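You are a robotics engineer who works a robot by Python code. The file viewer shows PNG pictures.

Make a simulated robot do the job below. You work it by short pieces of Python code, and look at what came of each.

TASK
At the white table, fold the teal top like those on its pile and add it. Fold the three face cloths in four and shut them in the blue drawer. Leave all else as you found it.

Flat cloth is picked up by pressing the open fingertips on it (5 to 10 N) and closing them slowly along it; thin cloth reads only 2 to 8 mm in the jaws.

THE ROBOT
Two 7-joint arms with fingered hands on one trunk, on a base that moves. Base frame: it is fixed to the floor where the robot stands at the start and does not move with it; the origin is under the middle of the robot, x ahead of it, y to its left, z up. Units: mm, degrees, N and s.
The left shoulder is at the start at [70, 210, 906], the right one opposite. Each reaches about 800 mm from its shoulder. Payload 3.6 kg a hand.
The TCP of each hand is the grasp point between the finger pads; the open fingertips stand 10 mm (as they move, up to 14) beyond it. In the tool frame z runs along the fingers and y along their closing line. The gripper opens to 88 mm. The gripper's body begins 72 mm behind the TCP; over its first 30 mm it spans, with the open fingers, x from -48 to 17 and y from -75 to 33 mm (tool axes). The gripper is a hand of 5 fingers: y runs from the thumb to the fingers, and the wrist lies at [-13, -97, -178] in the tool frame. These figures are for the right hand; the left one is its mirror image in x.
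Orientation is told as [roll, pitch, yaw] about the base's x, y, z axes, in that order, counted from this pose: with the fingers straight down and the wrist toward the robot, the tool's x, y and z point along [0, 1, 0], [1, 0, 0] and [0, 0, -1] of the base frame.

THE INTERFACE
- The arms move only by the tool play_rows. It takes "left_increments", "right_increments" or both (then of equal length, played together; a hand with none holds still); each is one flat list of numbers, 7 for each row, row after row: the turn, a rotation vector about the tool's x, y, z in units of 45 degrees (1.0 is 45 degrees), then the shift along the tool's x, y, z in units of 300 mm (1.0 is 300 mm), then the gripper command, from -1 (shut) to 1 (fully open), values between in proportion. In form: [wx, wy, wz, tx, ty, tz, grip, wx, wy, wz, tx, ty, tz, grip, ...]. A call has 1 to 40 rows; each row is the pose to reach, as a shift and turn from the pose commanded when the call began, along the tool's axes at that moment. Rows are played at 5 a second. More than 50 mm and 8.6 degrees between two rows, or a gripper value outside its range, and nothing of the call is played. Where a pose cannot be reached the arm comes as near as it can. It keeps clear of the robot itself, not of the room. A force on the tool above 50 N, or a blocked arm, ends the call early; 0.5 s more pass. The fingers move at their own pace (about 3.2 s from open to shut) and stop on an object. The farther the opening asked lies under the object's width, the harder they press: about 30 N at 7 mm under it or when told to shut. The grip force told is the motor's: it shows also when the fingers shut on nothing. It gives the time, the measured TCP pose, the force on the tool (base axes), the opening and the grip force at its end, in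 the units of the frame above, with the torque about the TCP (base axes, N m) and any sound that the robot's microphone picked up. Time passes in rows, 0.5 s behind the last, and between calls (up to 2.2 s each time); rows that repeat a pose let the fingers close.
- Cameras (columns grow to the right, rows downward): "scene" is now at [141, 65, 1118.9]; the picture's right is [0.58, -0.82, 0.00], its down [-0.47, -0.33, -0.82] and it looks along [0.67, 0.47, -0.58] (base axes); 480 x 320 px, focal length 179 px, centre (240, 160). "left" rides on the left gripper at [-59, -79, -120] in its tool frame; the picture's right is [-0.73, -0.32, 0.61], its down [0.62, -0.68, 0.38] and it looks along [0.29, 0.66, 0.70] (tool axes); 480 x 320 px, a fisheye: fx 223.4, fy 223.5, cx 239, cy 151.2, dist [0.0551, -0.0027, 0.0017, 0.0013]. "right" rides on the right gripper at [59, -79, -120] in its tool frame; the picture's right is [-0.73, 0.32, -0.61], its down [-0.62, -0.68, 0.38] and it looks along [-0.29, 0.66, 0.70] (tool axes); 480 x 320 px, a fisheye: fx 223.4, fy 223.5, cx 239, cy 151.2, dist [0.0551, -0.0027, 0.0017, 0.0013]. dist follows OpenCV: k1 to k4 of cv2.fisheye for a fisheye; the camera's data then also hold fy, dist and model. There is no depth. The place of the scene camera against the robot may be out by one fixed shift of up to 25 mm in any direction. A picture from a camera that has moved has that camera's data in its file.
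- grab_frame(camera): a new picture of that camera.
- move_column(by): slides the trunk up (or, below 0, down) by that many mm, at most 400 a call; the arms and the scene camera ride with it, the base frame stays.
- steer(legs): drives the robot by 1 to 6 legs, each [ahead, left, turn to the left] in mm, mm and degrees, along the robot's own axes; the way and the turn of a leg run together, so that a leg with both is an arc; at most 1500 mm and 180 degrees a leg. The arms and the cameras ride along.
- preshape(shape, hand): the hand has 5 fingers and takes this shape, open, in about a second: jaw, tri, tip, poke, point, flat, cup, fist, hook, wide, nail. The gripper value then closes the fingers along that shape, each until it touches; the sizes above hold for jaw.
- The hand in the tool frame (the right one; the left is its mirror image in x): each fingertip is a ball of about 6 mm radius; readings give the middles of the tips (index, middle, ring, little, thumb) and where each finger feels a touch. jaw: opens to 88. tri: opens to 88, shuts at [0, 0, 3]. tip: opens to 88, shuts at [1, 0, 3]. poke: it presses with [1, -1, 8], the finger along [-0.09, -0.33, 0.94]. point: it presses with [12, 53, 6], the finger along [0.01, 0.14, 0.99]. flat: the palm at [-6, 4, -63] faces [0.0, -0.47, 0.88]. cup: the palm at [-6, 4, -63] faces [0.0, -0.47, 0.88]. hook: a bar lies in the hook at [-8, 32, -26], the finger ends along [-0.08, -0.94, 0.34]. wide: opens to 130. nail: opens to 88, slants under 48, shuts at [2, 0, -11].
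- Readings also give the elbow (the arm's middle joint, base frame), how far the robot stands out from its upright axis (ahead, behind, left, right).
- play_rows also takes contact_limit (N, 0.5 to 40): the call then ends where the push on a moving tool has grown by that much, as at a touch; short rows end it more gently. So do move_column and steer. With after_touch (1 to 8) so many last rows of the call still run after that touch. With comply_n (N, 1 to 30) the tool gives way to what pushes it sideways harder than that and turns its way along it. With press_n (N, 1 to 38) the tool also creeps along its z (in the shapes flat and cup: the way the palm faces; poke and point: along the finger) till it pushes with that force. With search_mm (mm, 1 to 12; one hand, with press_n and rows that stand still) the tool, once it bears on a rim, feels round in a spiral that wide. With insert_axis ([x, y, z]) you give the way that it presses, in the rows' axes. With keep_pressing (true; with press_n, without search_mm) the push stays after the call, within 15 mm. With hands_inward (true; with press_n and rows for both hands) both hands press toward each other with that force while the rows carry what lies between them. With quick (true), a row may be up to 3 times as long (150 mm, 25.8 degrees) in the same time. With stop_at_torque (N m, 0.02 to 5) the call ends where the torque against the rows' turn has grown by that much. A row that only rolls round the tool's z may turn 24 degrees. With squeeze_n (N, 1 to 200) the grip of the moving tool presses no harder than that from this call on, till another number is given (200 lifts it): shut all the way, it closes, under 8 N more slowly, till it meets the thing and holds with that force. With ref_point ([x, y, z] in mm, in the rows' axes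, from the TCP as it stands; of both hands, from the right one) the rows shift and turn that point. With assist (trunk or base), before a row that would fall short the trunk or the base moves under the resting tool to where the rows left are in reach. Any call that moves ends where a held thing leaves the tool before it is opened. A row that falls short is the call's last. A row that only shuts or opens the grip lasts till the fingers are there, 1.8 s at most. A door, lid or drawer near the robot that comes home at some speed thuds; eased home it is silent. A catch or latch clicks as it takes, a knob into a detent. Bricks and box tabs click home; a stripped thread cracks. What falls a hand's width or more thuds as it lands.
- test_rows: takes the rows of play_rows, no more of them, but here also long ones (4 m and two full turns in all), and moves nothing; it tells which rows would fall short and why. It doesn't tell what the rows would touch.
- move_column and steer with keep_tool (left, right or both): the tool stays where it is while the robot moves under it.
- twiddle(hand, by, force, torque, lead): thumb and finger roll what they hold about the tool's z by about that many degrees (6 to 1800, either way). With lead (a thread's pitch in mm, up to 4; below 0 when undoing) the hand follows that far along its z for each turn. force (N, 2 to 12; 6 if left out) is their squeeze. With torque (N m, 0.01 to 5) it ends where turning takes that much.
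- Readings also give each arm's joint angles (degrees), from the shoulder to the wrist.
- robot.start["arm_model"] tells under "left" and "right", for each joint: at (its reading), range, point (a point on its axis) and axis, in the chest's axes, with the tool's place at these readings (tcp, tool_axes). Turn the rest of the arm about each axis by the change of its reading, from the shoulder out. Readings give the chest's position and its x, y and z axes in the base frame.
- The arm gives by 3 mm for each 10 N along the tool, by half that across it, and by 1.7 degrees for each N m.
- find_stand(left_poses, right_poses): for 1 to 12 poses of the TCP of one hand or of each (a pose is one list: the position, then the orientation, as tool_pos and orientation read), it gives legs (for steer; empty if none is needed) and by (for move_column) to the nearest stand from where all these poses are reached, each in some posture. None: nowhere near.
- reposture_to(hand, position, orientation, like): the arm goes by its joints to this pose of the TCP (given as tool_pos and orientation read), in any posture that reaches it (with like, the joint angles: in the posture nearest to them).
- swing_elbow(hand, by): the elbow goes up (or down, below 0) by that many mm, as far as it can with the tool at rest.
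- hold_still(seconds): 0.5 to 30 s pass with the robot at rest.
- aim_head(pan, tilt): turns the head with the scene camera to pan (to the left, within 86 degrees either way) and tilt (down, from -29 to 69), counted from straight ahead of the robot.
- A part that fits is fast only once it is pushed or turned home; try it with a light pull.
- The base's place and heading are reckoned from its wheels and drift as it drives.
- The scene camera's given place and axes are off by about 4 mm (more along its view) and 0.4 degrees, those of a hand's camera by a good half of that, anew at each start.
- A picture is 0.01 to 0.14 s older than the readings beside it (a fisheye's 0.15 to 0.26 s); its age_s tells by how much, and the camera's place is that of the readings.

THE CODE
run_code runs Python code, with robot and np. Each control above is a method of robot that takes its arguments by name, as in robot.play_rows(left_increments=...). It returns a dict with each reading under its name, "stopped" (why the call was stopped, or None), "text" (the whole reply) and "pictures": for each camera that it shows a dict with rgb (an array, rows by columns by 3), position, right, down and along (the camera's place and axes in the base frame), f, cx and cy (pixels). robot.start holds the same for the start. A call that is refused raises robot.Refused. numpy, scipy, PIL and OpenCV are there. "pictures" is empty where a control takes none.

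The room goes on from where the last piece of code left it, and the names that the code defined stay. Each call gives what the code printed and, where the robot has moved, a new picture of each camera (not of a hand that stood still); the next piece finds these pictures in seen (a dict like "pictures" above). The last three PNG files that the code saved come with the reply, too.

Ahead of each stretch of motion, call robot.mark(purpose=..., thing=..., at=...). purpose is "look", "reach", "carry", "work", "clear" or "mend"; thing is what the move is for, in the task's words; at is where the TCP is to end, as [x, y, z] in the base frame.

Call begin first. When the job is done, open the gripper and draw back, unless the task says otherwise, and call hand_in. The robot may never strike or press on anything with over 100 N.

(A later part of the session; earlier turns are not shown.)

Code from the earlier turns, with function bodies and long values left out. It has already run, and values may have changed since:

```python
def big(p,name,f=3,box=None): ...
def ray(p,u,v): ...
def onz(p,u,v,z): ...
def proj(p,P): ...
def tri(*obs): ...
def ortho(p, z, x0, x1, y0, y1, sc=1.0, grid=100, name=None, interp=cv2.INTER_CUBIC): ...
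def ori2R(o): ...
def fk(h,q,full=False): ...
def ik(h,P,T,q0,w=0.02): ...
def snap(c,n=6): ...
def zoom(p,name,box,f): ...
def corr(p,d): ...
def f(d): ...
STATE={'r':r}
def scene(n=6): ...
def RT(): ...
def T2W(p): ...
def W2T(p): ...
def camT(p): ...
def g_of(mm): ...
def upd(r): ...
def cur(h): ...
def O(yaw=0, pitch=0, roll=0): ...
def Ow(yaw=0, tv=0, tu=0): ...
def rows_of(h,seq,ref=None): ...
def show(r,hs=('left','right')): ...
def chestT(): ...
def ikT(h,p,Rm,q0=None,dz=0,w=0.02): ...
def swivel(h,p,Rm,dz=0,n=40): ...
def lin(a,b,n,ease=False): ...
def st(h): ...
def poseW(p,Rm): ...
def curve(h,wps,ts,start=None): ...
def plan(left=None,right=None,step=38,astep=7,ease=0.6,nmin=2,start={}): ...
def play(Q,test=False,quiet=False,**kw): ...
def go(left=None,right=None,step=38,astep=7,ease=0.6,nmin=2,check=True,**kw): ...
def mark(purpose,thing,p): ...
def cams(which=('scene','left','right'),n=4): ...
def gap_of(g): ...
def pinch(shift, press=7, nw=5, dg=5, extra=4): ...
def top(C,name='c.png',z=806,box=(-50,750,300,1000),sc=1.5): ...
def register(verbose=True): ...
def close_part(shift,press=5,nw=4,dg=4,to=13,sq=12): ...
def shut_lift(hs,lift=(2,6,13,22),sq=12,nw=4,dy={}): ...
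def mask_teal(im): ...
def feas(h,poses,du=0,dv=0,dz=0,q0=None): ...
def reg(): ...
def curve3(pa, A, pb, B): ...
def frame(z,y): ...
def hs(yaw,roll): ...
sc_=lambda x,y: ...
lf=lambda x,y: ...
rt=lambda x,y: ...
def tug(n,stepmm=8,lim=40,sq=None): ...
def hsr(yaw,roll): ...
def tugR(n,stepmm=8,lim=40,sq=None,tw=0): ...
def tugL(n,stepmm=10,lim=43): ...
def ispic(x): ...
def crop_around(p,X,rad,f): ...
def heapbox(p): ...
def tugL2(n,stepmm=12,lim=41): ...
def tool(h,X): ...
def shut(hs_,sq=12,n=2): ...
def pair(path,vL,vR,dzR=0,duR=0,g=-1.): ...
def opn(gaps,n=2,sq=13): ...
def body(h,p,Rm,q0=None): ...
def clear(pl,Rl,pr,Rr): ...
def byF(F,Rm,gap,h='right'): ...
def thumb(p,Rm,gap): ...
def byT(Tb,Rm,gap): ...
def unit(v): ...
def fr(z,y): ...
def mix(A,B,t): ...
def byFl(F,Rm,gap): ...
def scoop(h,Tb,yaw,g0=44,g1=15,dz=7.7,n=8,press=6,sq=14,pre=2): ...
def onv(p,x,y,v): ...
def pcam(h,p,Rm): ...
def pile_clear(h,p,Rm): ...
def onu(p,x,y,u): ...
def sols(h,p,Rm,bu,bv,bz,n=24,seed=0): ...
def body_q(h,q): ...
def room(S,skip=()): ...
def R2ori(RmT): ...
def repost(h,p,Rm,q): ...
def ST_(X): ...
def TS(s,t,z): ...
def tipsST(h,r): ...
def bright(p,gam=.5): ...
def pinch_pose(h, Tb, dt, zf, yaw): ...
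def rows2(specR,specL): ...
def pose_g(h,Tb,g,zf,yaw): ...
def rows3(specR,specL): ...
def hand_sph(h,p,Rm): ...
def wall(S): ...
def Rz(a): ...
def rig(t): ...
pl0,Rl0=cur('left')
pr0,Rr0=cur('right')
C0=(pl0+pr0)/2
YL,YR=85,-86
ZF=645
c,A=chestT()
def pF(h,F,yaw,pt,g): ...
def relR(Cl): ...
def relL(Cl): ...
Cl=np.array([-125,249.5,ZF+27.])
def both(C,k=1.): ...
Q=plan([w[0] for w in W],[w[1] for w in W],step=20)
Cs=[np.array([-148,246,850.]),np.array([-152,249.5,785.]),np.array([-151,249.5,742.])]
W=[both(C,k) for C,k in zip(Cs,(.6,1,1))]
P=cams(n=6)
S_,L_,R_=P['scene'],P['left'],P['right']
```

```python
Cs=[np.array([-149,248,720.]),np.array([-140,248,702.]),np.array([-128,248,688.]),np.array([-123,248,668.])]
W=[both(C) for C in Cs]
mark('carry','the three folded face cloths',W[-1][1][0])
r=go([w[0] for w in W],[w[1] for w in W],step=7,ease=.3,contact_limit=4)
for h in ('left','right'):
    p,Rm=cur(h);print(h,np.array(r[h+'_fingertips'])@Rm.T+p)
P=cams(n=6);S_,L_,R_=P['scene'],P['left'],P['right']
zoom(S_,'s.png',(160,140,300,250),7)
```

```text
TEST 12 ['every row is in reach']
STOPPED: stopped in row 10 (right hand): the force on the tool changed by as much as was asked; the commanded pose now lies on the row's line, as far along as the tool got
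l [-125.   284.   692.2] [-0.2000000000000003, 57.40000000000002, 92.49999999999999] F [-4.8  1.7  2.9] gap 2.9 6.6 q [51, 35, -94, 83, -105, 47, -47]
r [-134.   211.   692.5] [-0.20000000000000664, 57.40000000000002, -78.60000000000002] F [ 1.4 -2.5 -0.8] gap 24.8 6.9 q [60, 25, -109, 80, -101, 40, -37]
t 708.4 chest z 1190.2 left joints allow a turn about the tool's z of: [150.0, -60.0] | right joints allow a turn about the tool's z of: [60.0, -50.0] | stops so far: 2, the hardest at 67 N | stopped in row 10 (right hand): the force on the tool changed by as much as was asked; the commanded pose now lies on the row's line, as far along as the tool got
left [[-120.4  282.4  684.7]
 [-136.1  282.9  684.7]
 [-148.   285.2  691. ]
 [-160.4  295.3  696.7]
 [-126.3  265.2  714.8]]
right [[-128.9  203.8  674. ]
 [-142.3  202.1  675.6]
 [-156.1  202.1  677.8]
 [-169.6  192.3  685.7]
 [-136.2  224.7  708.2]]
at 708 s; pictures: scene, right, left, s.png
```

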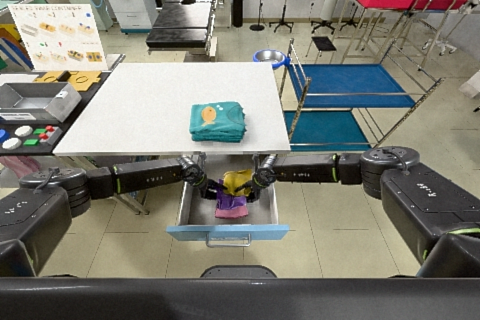

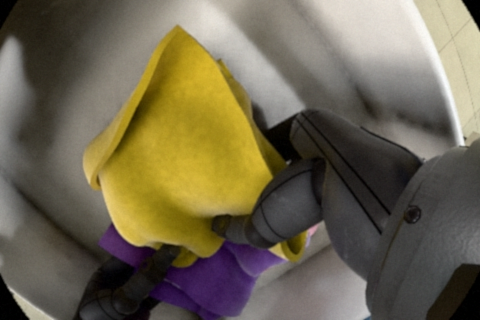

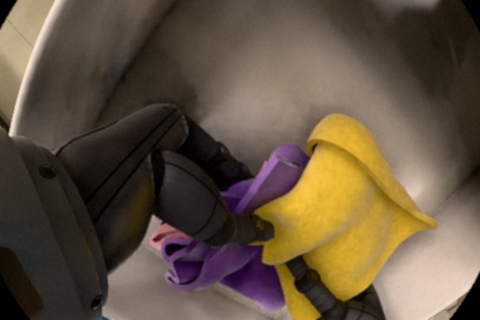

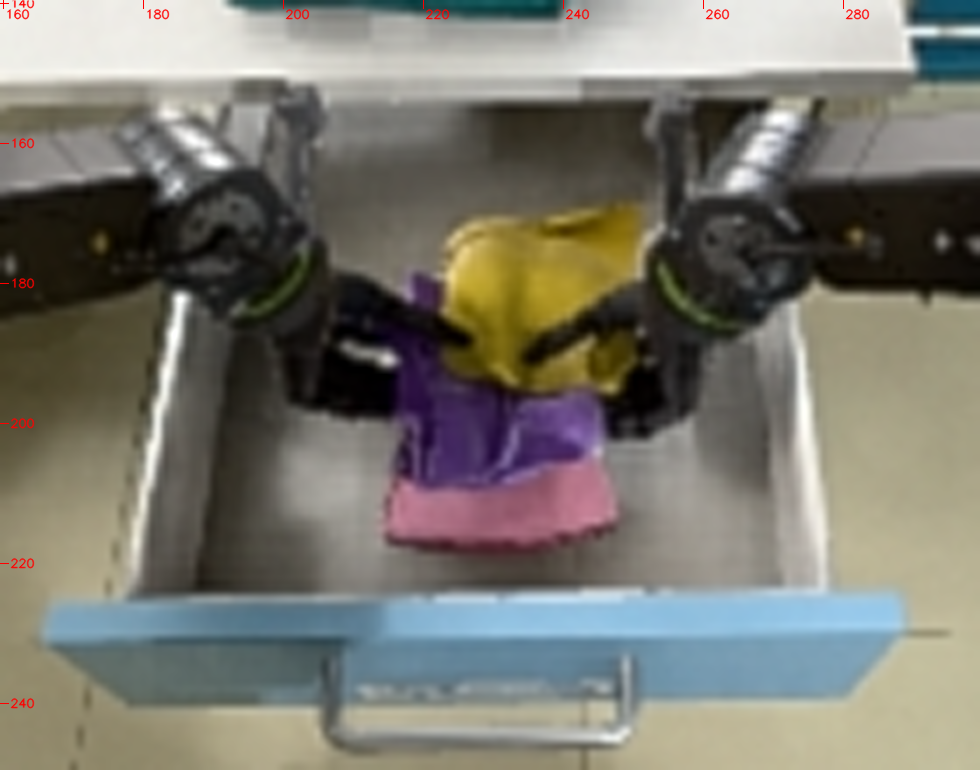

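```python
WALL={'L':((-290,414,630),(150,425,746)),'R':((-290,73,630),(150,84,746)),'F':((-302,52,620),(-274,446,772)),'table':((-3,-5,775),(700,2200,802))}
def hand_sph2(h,p,Rm):
    s=1 if h=='right' else -1
    return [(np.array(p)+Rm@np.array([s*x,y,z]),rad) for x,y,z,rad in [(5,52,-20,10),(-36,52,-25,10),(5,50,-40,11),(-36,48,-50,11),(5,35,-60,12),(-36,35,-65,12),(3,19,-88,14),(-34,19,-88,14),(-5,0,-100,30),(-30,0,-100,26),(-10,-45,-115,40),(-13,-70,-145,38),(-13,-97,-178,48),(59,-79,-120,24)]]
print('hand outline',[onu(S_,*x,-165) for x in [(259,197),(260,189),(201,196),(199,189)]])
r=STATE['r'];pr,Rr=cur('right');pl,Rl=cur('left')
FR=pr+Rr@[-2,24.8/2+5.5,3];print(FR)
specR=[(0,670,57,31),(-1,665,56.5,37),(-3,662,56,43),(-6,660,54.5,49),(-10,660,53,55),(-15,660,51,61),(-21,660,49,67),(-28,660,47,73),(-36,660,44.5,79),(-44,660,42,85),(-52,660,39.5,88),(-58,661,37,88)]
QR=[pF('right',[FR[0],FR[1]+d,z],YR,pt,g) for d,z,pt,g in specR]
n=len(QR);QL=[]
for i in range(n):
    a=min(1,(i+1)/4);b=np.clip((i-2)/8,0,1)
    QL.append((pl+[0,11*b,-8*a],O(YL,57.4-3.5*b,0),-1.))
for a,b in zip(QL,QR):
    print(b[0],'thumb',b[0]+b[1]@[0,-gap_of(b[2])/2-6,2],wall(hand_sph2('right',b[0],b[1]))['R'],wall(hand_sph('left',a[0],a[1]))['L'],clear(a[0],a[1],b[0],b[1])[:2])
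play({'left':QL,'right':QR},test=True)
zoom(L_,'l.png',(120,60,480,320),3)
zoom(R_,'r.png',(40,0,400,320),3)
```

```text
hand outline [array([-165. ,  132.5,  707.4]), array([-165. ,  135.2,  778.4]), array([-165. ,  355.1,  727.1]), array([-165. ,  351.6,  787.2])]
[-135.6  203.7  675.8]
[-134.2  212.8  689.2] thumb [-135.1  226.1  706.2] 15 16 (41, (2, 2))
[-134.3  213.6  686.7] thumb [-135.4  228.7  706. ] 16 16 (40, (2, 2))
[-134.5  213.4  686.1] thumb [-135.6  230.4  707.7] 16 16 (40, (2, 2))
[-134.6  212.8  686.2] thumb [-136.   232.1  709.8] 17 15 (41, (2, 2))
[-134.8  211.3  688.2] thumb [-136.3  233.   713.7] 17 14 (43, (2, 2))
[-135.   209.1  689.9] thumb [-136.7  233.6  717. ] 18 13 (46, (2, 2))
[-135.2  206.1  691.4] thumb [-137.1  233.5  719.9] 18 12 (49, (2, 2))
[-135.4  202.2  692.8] thumb [-137.5  232.6  722.5] 17 11 (54, (2, 2))
[-135.7  197.8  693.7] thumb [-138.   231.6  724.1] 17 10 (58, (2, 2))
[-135.9  193.4  694.3] thumb [-138.5  230.7  725.3] 18 9 (63, (2, 2))
[-136.1  188.1  693.8] thumb [-138.9  227.8  724.1] 17 8 (69, (2, 2))
[-136.2  183.5  693.2] thumb [-139.1  224.5  721.7] 16 8 (72, (2, 2))
TEST 12 ['every row is in reach']
at 708 s; pictures: scene, l.png, r.png
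```

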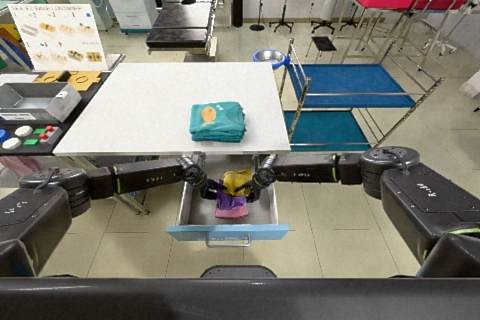

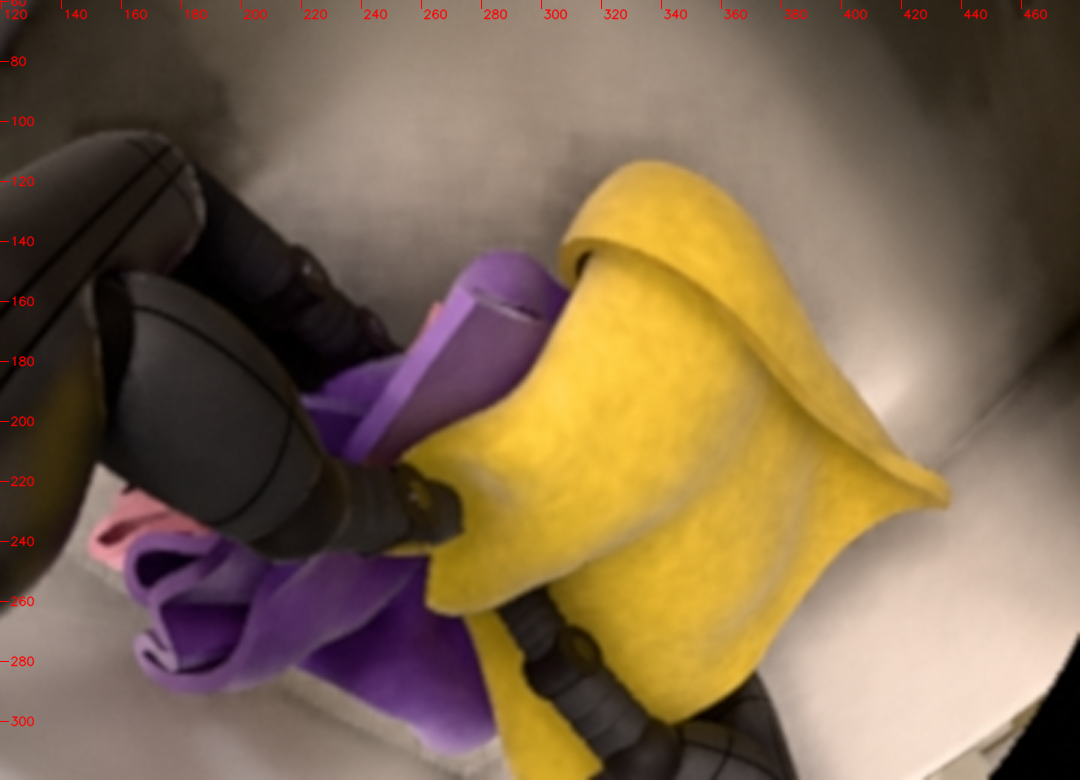

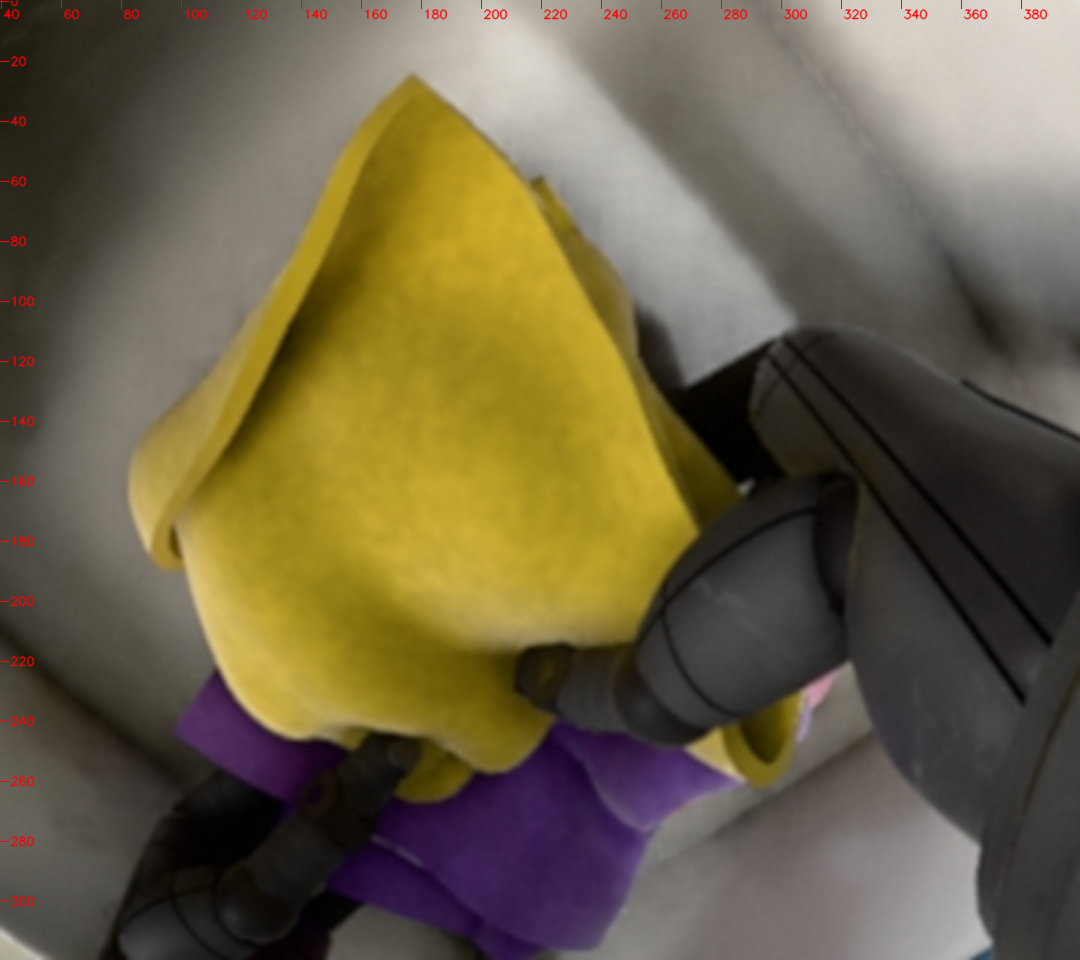

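```python
mark('clear','the three folded face cloths',QR[-1][0])
r=play({'left':QL,'right':QR},contact_limit=9)
for h in ('left','right'):
    p,Rm=cur(h);print(h,np.array(r[h+'_fingertips'])@Rm.T+p)
P=cams(n=6);S_,L_,R_=P['scene'],P['left'],P['right']
zoom(S_,'s.png',(160,140,300,250),7)
zoom(L_,'l.png',(120,60,480,320),3)
zoom(R_,'r.png',(40,0,400,320),3)
```

```text
STOPPED: stopped in row 7 (right hand): the force on the tool changed by as much as was asked; the commanded pose now lies on the row's line, as far along as the tool got
l [-125.1  286.1  684.8] [0.5000000000000134, 56.50000000000002, 93.60000000000001] F [-3.9 -0.8  4. ] gap 2.9 6.8 q [51, 34, -94, 81, -105, 47, -47]
r [-133.3  212.5  696.3] [0.6000000000000009, 52.4, -78.10000000000001] F [ 0.  -1.3 15.9] gap 67.0 0.1 q [63, 23, -110, 82, -106, 44, -30]
t 710.4 chest z 1190.5 left joints allow a turn about the tool's z of: [150.0, -60.0] | right joints allow a turn about the tool's z of: [70.0, -50.0] | stops so far: 2, the hardest at 67 N | stopped in row 7 (right hand): the force on the tool changed by as much as was asked; the commanded pose now lies on the row's line, as far along as the tool got
left [[-120.5  284.7  677.2]
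 [-136.2  285.1  677.3]
 [-148.1  287.2  683.8]
 [-160.6  297.   689.7]
 [-126.1  267.   707.1]]
right [[-127.7  193.3  663.6]
 [-141.9  188.5  662.9]
 [-155.2  187.2  663.6]
 [-166.4  176.8  671.8]
 [-135.   239.2  727.2]]
at 710 s; pictures: scene, right, left, s.png, l.png, r.png
```

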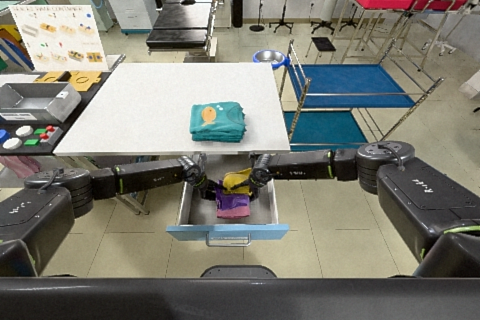

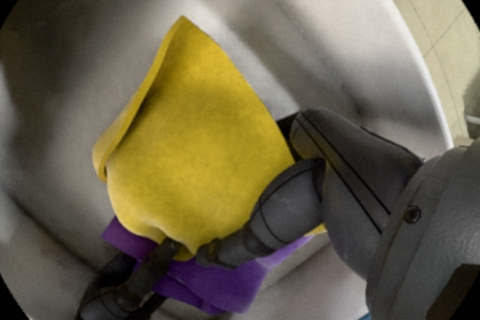

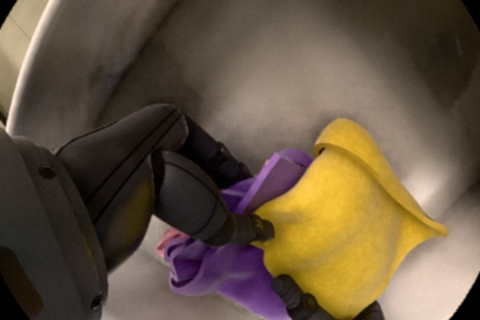

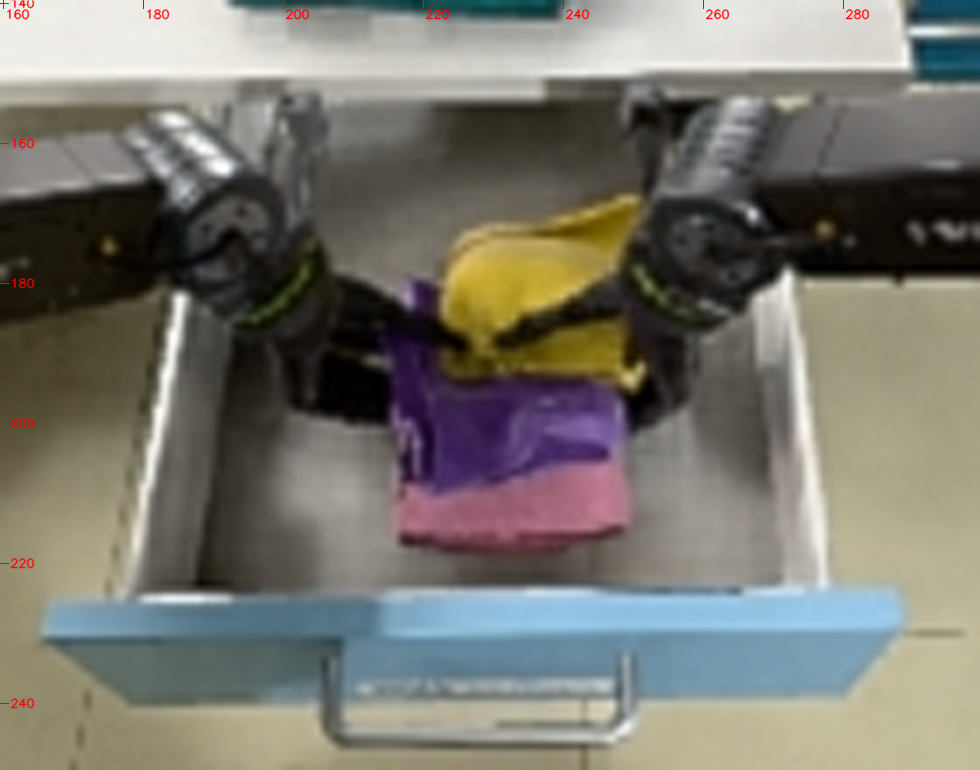

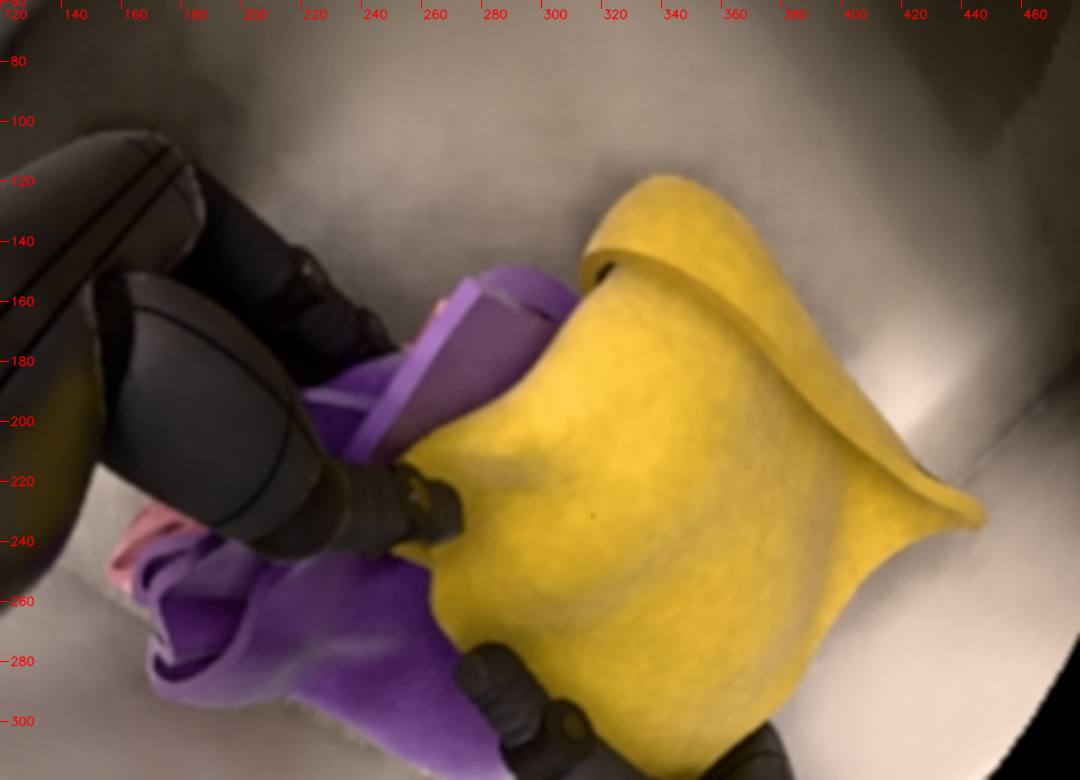

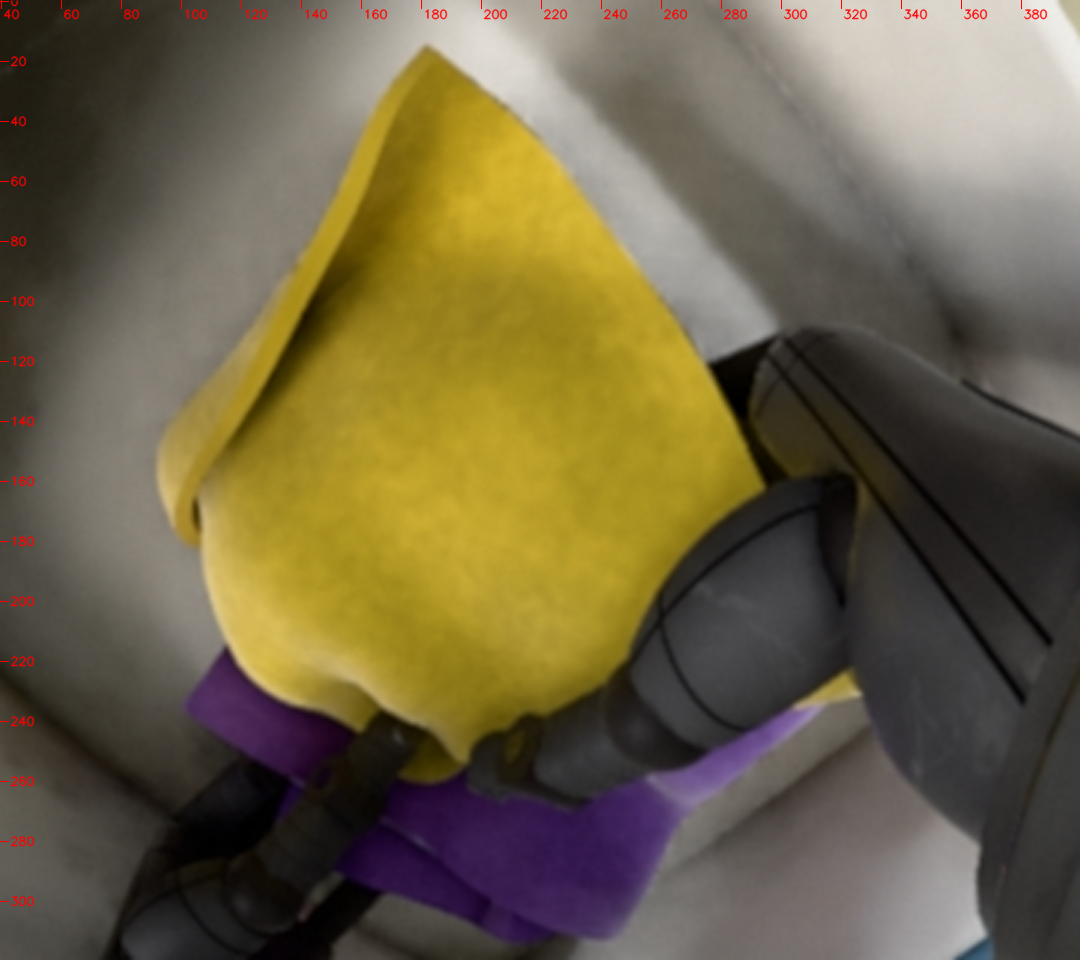

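```python
ZF=657
pl,Rl=cur('left');pr,Rr=cur('right')
ex=4.0
specR=[(-18,667,51,67),(-25,667,48.5,73),(-34,667,46,79),(-44,667,43,85),(-54,667,40.5,88),(-63,667,38,88),(-69,668,35.5,88)]
QR=[pF('right',[FR[0],FR[1]+d,z+ex],YR,pt,g) for d,z,pt,g in specR]
n=len(QR);QL=[(pl+[0,9*min(1,(i+1)/5),0],O(YL,56.5-2.5*min(1,(i+1)/5),0),-1.) for i in range(n)]
for a,b in zip(QL,QR):
    print(b[0],'thumb',b[0]+b[1]@[0,-gap_of(b[2])/2-6,2],wall(hand_sph2('right',b[0]-[0,0,ex],b[1]))['R'],wall(hand_sph('left',a[0],a[1]))['L'])
```

```text
[-135.1  208.   703.2] thumb [-137.   234.4  732.6] 19 13
[-135.4  204.4  704.4] thumb [-137.4  234.   734.9] 20 12
[-135.6  198.9  705.5] thumb [-137.9  231.9  736.8] 20 10
[-135.9  192.8  705.9] thumb [-138.5  229.6  737.5] 20 9
[-136.1  185.5  705.4] thumb [-138.8  224.7  736.4] 15 8
[-136.2  177.9  703.8] thumb [-139.   218.5  733. ] 11 8
[-136.3  173.3  703.2] thumb [-139.2  215.1  730.6] 8 8
at 710 s; pictures: none, as the robot has not moved
```

```python
ex=6.0
specR=[(-16,667,51.5,67),(-23,667,49,73),(-32,667,46.5,79),(-42,667,43.5,85),(-52,667,41,88),(-61,667,38.5,88),(-67,668,36,88)]
QR=[pF('right',[FR[0],FR[1]+d,z+ex],YR,pt,g) for d,z,pt,g in specR]
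mark('clear','the three folded face cloths',QR[-1][0])
r=play({'left':QL,'right':QR})
for h in ('left','right'):
    p,Rm=cur(h);print(h,np.array(r[h+'_fingertips'])@Rm.T+p)
P=cams(n=6);S_,L_,R_=P['scene'],P['left'],P['right']
zoom(S_,'s.png',(160,140,300,250),7)
zoom(L_,'l.png',(120,60,480,320),3)
zoom(R_,'r.png',(40,0,400,320),3)
```

```text
l [-124.6  295.8  684.6] [0.2000000000000003, 53.399999999999984, 92.7] F [-4.2 -2.2  3.4] gap 2.9 6.6 q [52, 35, -95, 82, -108, 49, -44]
r [-136.2  175.2  699.8] [-0.1000000000000065, 36.4, -78.2] F [ 1.3 -0.2 -1.6] gap 81.2 0.1 q [68, 21, -115, 86, -112, 58, -19]
t 712.8 chest z 1190.3 left joints allow a turn about the tool's z of: [150.0, -60.0] | right joints allow a turn about the tool's z of: [90.0, -50.0] | stops so far: 2, the hardest at 67 N
left [[-119.2  295.8  678.2]
 [-135.7  295.2  677. ]
 [-147.6  297.1  683.5]
 [-160.   306.8  689.8]
 [-126.   275.4  705.8]]
right [[-128.5  137.   667.2]
 [-142.2  136.4  667.3]
 [-157.2  133.5  670.8]
 [-168.2  124.2  684.4]
 [-138.8  216.2  729.2]]
at 714 s; pictures: scene, right, left, s.png, l.png, r.png
```

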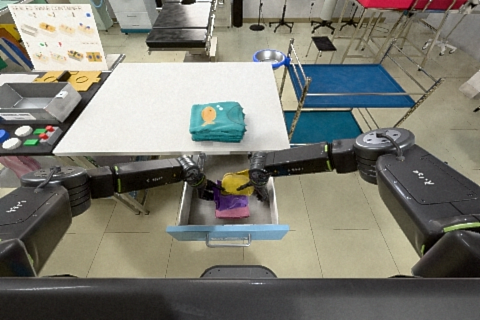

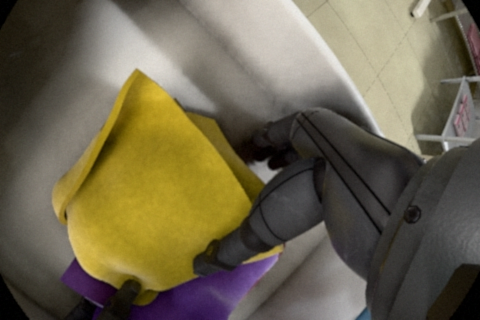

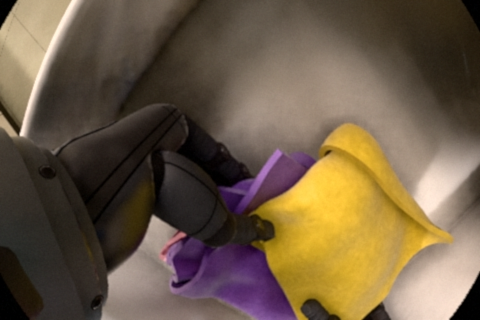

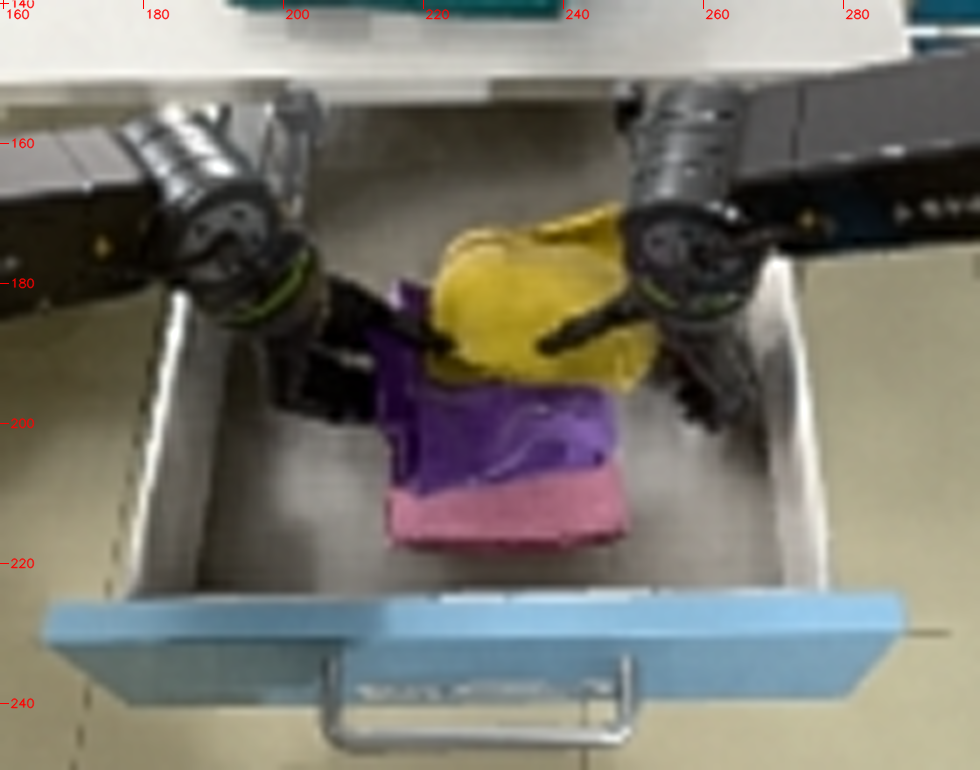

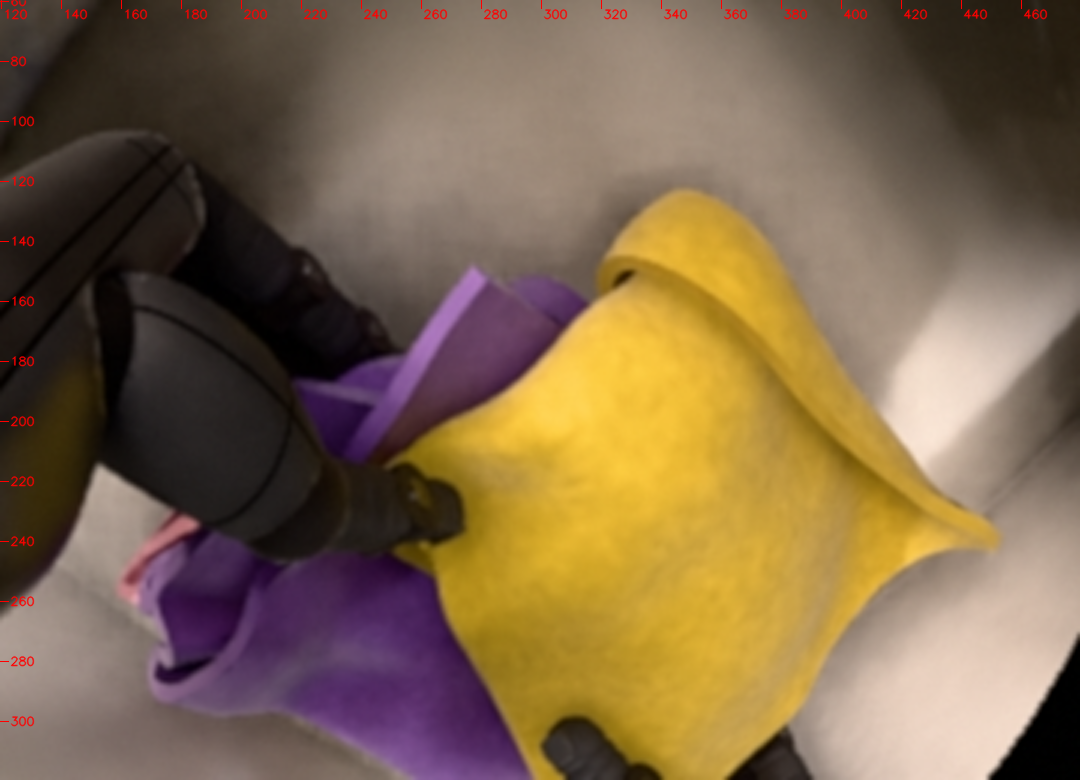

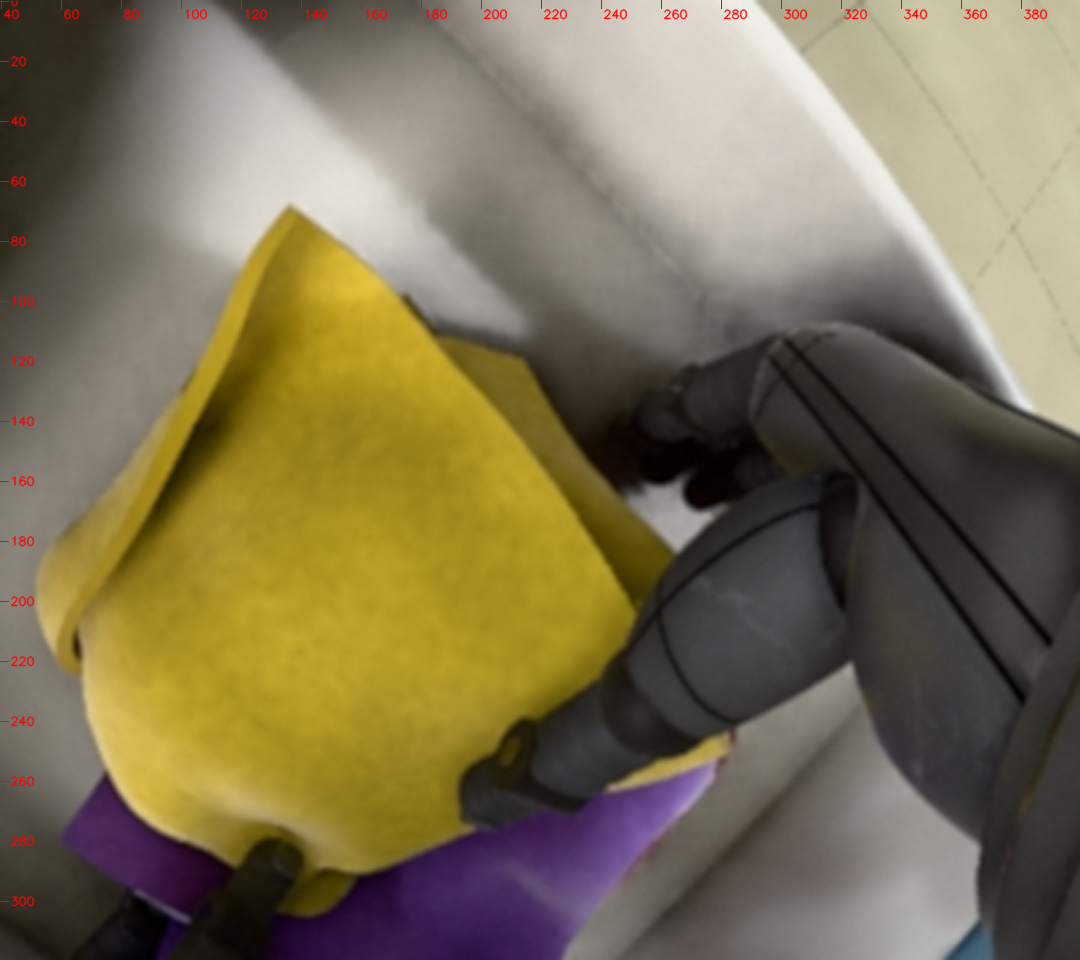

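```python
pl,Rl=cur('left');pr,Rr=cur('right')
FL=pl+Rl@[2,5.5,3];print(FL)
specL=[(0,676,53.4,8),(1,674,53.4,14),(2,672,53,20),(3,670,53,26),(4,669,52.5,32),(6,669,52,38),(9,669,51,44),(13,669,50,50),(18,669,48.5,56),(24,669,47,62),(31,668,45,68),(38,668,43,74),(46,668,41,80),(53,668,39,86),(58,668,37,88),(62,669,35,88)]
QL=[pF('left',[FL[0],FL[1]+d,z],YL,pt,g) for d,z,pt,g in specL]
n=len(QL);QR=[]
for i in range(n):
    t=min(1,(i+1)/12);t=t*t*(3-2*t)
    QR.append((pr+[-12*t*t,-4*t,112*t],O(YR,36.4+3*t*t,0),g_of(88)))
for a,b in list(zip(QL,QR))[::3]:
    print(a[0],'thumb',a[0]+a[1]@[0,-gap_of(a[2])/2-6,2],wall(hand_sph2('left',a[0],a[1]))['L'],wall(hand_sph2('right',b[0],b[1])),clear(a[0],a[1],b[0],b[1])[:4])
if play({'left':QL,'right':QR},test=True):
    mark('clear','the three folded face cloths',QL[-1][0])
    r=play({'left':QL,'right':QR})
    for h in ('left','right'):
        p,Rm=cur(h);print(h,np.array(r[h+'_fingertips'])@Rm.T+p)
    P=cams(n=6);S_,L_,R_=P['scene'],P['left'],P['right']
    zoom(S_,'s.png',(160,140,300,250),7)
    zoom(L_,'l.png',(120,60,480,320),3)
    zoom(R_,'r.png',(40,0,400,320),3)
```

```text
[-126.5  296.8  678.4]
[-124.8  293.4  685.4] thumb [-125.5  285.9  692.3] 10 {'L': 238, 'R': 9, 'F': 87, 'table': 62} (79, (2, 2), 0, 0)
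[-125.3  290.9  686.6] thumb [-126.4  277.9  700.6] 13 {'L': 251, 'R': 8, 'F': 91, 'table': 78} (84, (2, 2), 0, 0)
[-125.8  290.7  692.3] thumb [-127.5  271.6  712.8] 16 {'L': 271, 'R': 22, 'F': 91, 'table': 112} (97, (5, 2), 0, 0)
[-126.5  298.   697.7] thumb [-128.8  271.4  723.4] 17 {'L': 288, 'R': 43, 'F': 87, 'table': 123} (109, (5, 2), 0, 0)
[-127.3  310.4  700.1] thumb [-130.5  274.5  728.8] 16 {'L': 289, 'R': 49, 'F': 87, 'table': 125} (116, (5, 2), 0, 0)
[-127.9  320.   699.8] thumb [-131.6  278.   726.9] 12 {'L': 289, 'R': 49, 'F': 87, 'table': 125} (109, (10, 5), 0, 0)
TEST 16 ['every row is in reach']
l [-127.8  320.2  698.9] [-0.09999999999998742, 35.199999999999996, 92.7] F [-3.2 -1.4  2.4] gap 88.0 0.1 q [58, 33, -100, 89, -120, 66, -27]
r [-148.1  170.8  812. ] [0.0, 39.2, -78.40000000000002] F [ 1.8  0.3 -1.8] gap 81.2 0.0 q [80, 30, -111, 106, -106, 65, -15]
t 720.3 chest z 1190.8 left joints allow a turn about the tool's z of: [50.0, -90.0] | right joints allow a turn about the tool's z of: [360.0, -60.0] | stops so far: 2, the hardest at 67 N
left [[-119.6  359.   669. ]
 [-134.   360.3  667.9]
 [-147.2  362.5  670.3]
 [-159.5  371.8  684.1]
 [-131.2  278.7  727.1]]
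right [[-140.6  134.2  777.5]
 [-154.4  133.7  777.6]
 [-169.3  130.7  781. ]
 [-180.4  120.7  794.2]
 [-150.4  210.3  843.4]]
at 722 s; pictures: scene, right, left, s.png, l.png, r.png
```

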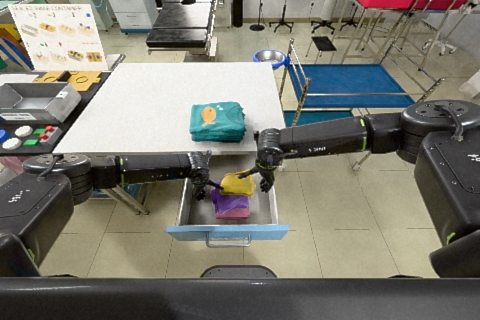

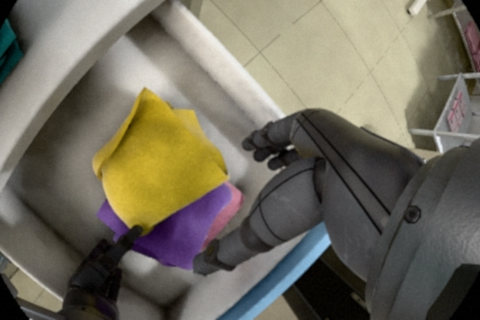

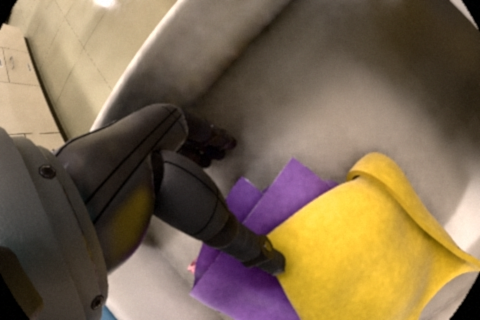

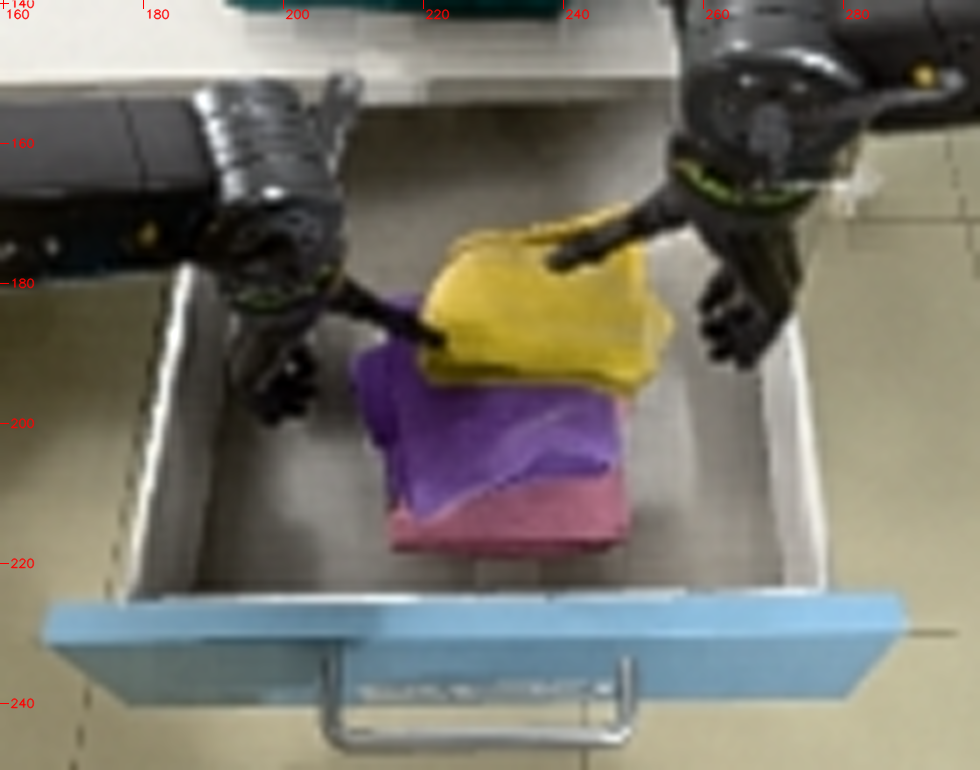

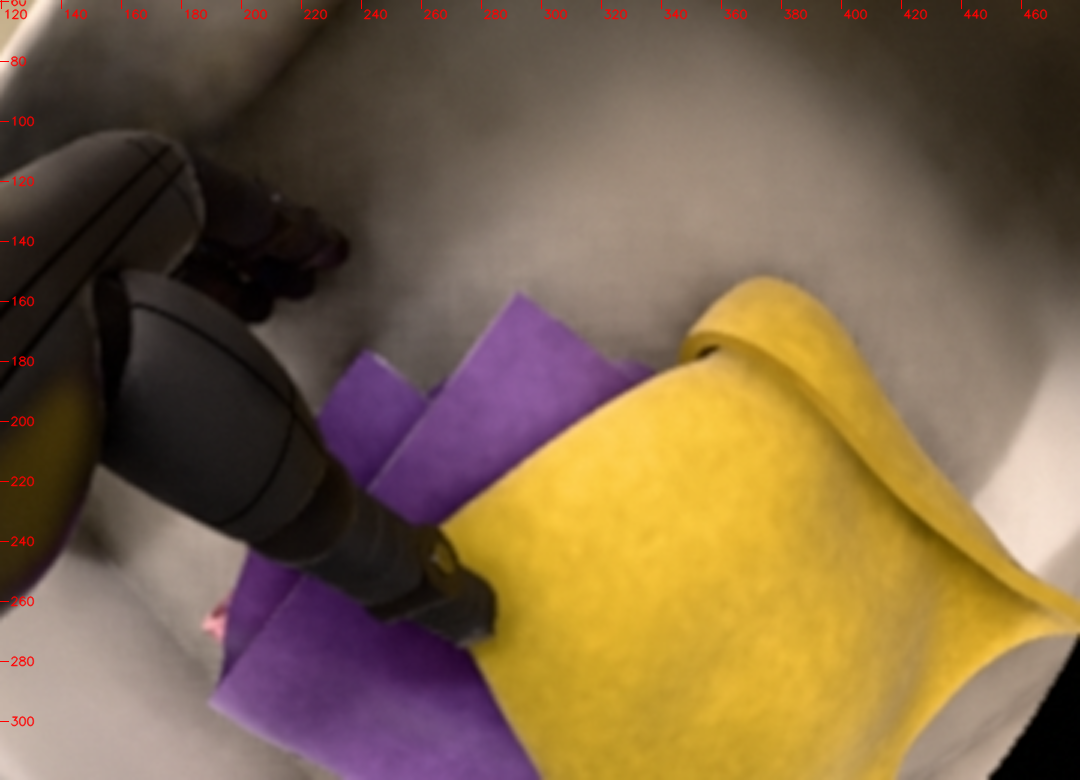

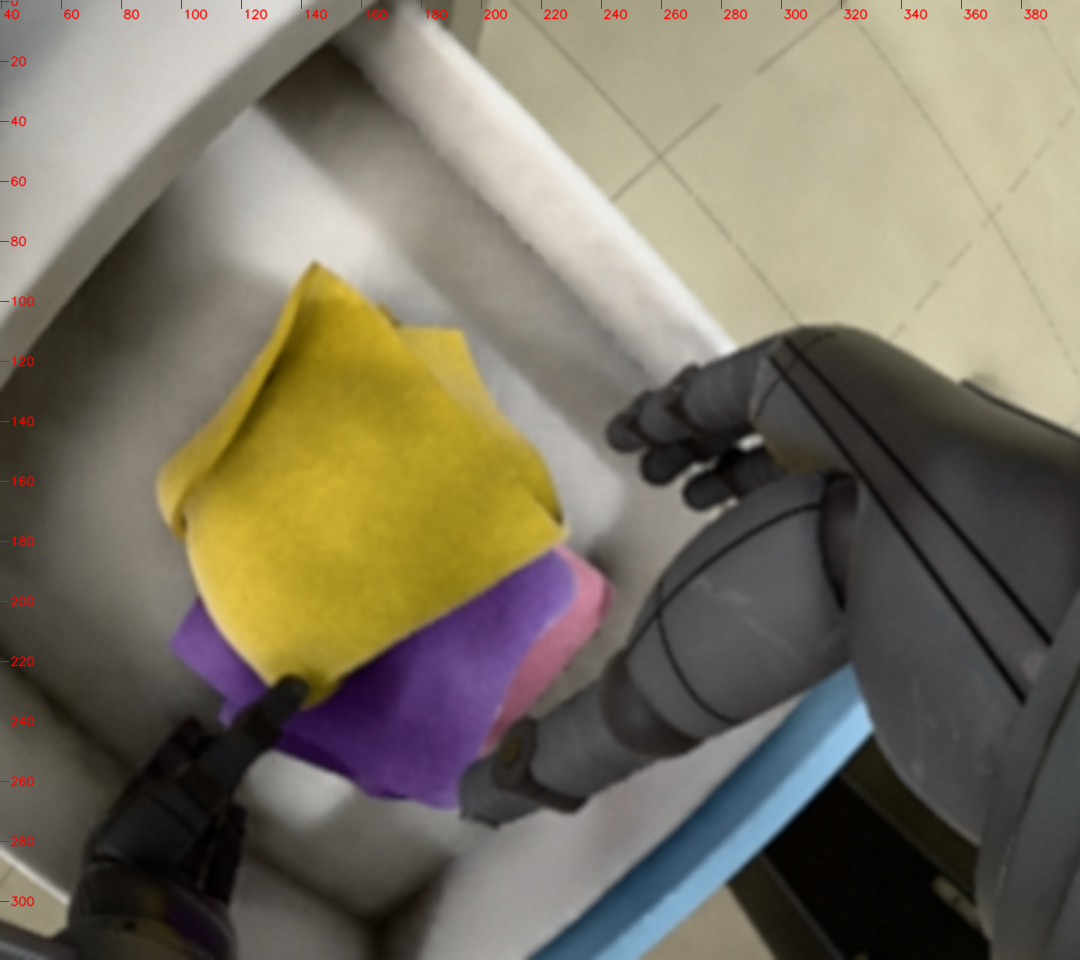

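```python
pl,Rl=cur('left')
W=[(pl+[-2,4,55],O(YL,36,0),g_of(88)),(pl+[-16,12,118],O(YL,41,0),g_of(88))]
pr,Rr=cur('right')
print(clear(W[-1][0],W[-1][1],pr,Rr),[wall(hand_sph2('left',w[0],w[1])) for w in W])
mark('clear','the three folded face cloths',W[-1][0])
r=go(left=W,step=22)
P=cams(n=8);S_,L_,R_=P['scene'],P['left'],P['right']
zoom(S_,'s.png',(190,155,270,230),12)
zoom(L_,'l.png',(200,100,440,320),4)
zoom(R_,'r.png',(60,60,280,300),4)
```

```text
(117, (2, 2), 0, 0, [66, 46, -94, 111, -112, 73, -26], [80, 30, -111, 106, -106, 65, -15], array([-234., -124., 1130.])) [{'L': 16, 'R': 260, 'F': 103, 'table': 93}, {'L': 50, 'R': 294, 'F': 94, 'table': 120}]
TEST 6 ['every row is in reach']
l [-144.2  332.   816.9] [-0.19999999999999393, 40.9, 92.5] F [-2.9 -1.2  2.1] gap 87.8 0.0 q [70, 46, -99, 111, -111, 70, -25]
t 723.9 chest z 1190.1 left joints allow a turn about the tool's z of: [220.0, -360.0] | stops so far: 2, the hardest at 67 N
at 726 s; pictures: scene, left, s.png, l.png, r.png
```

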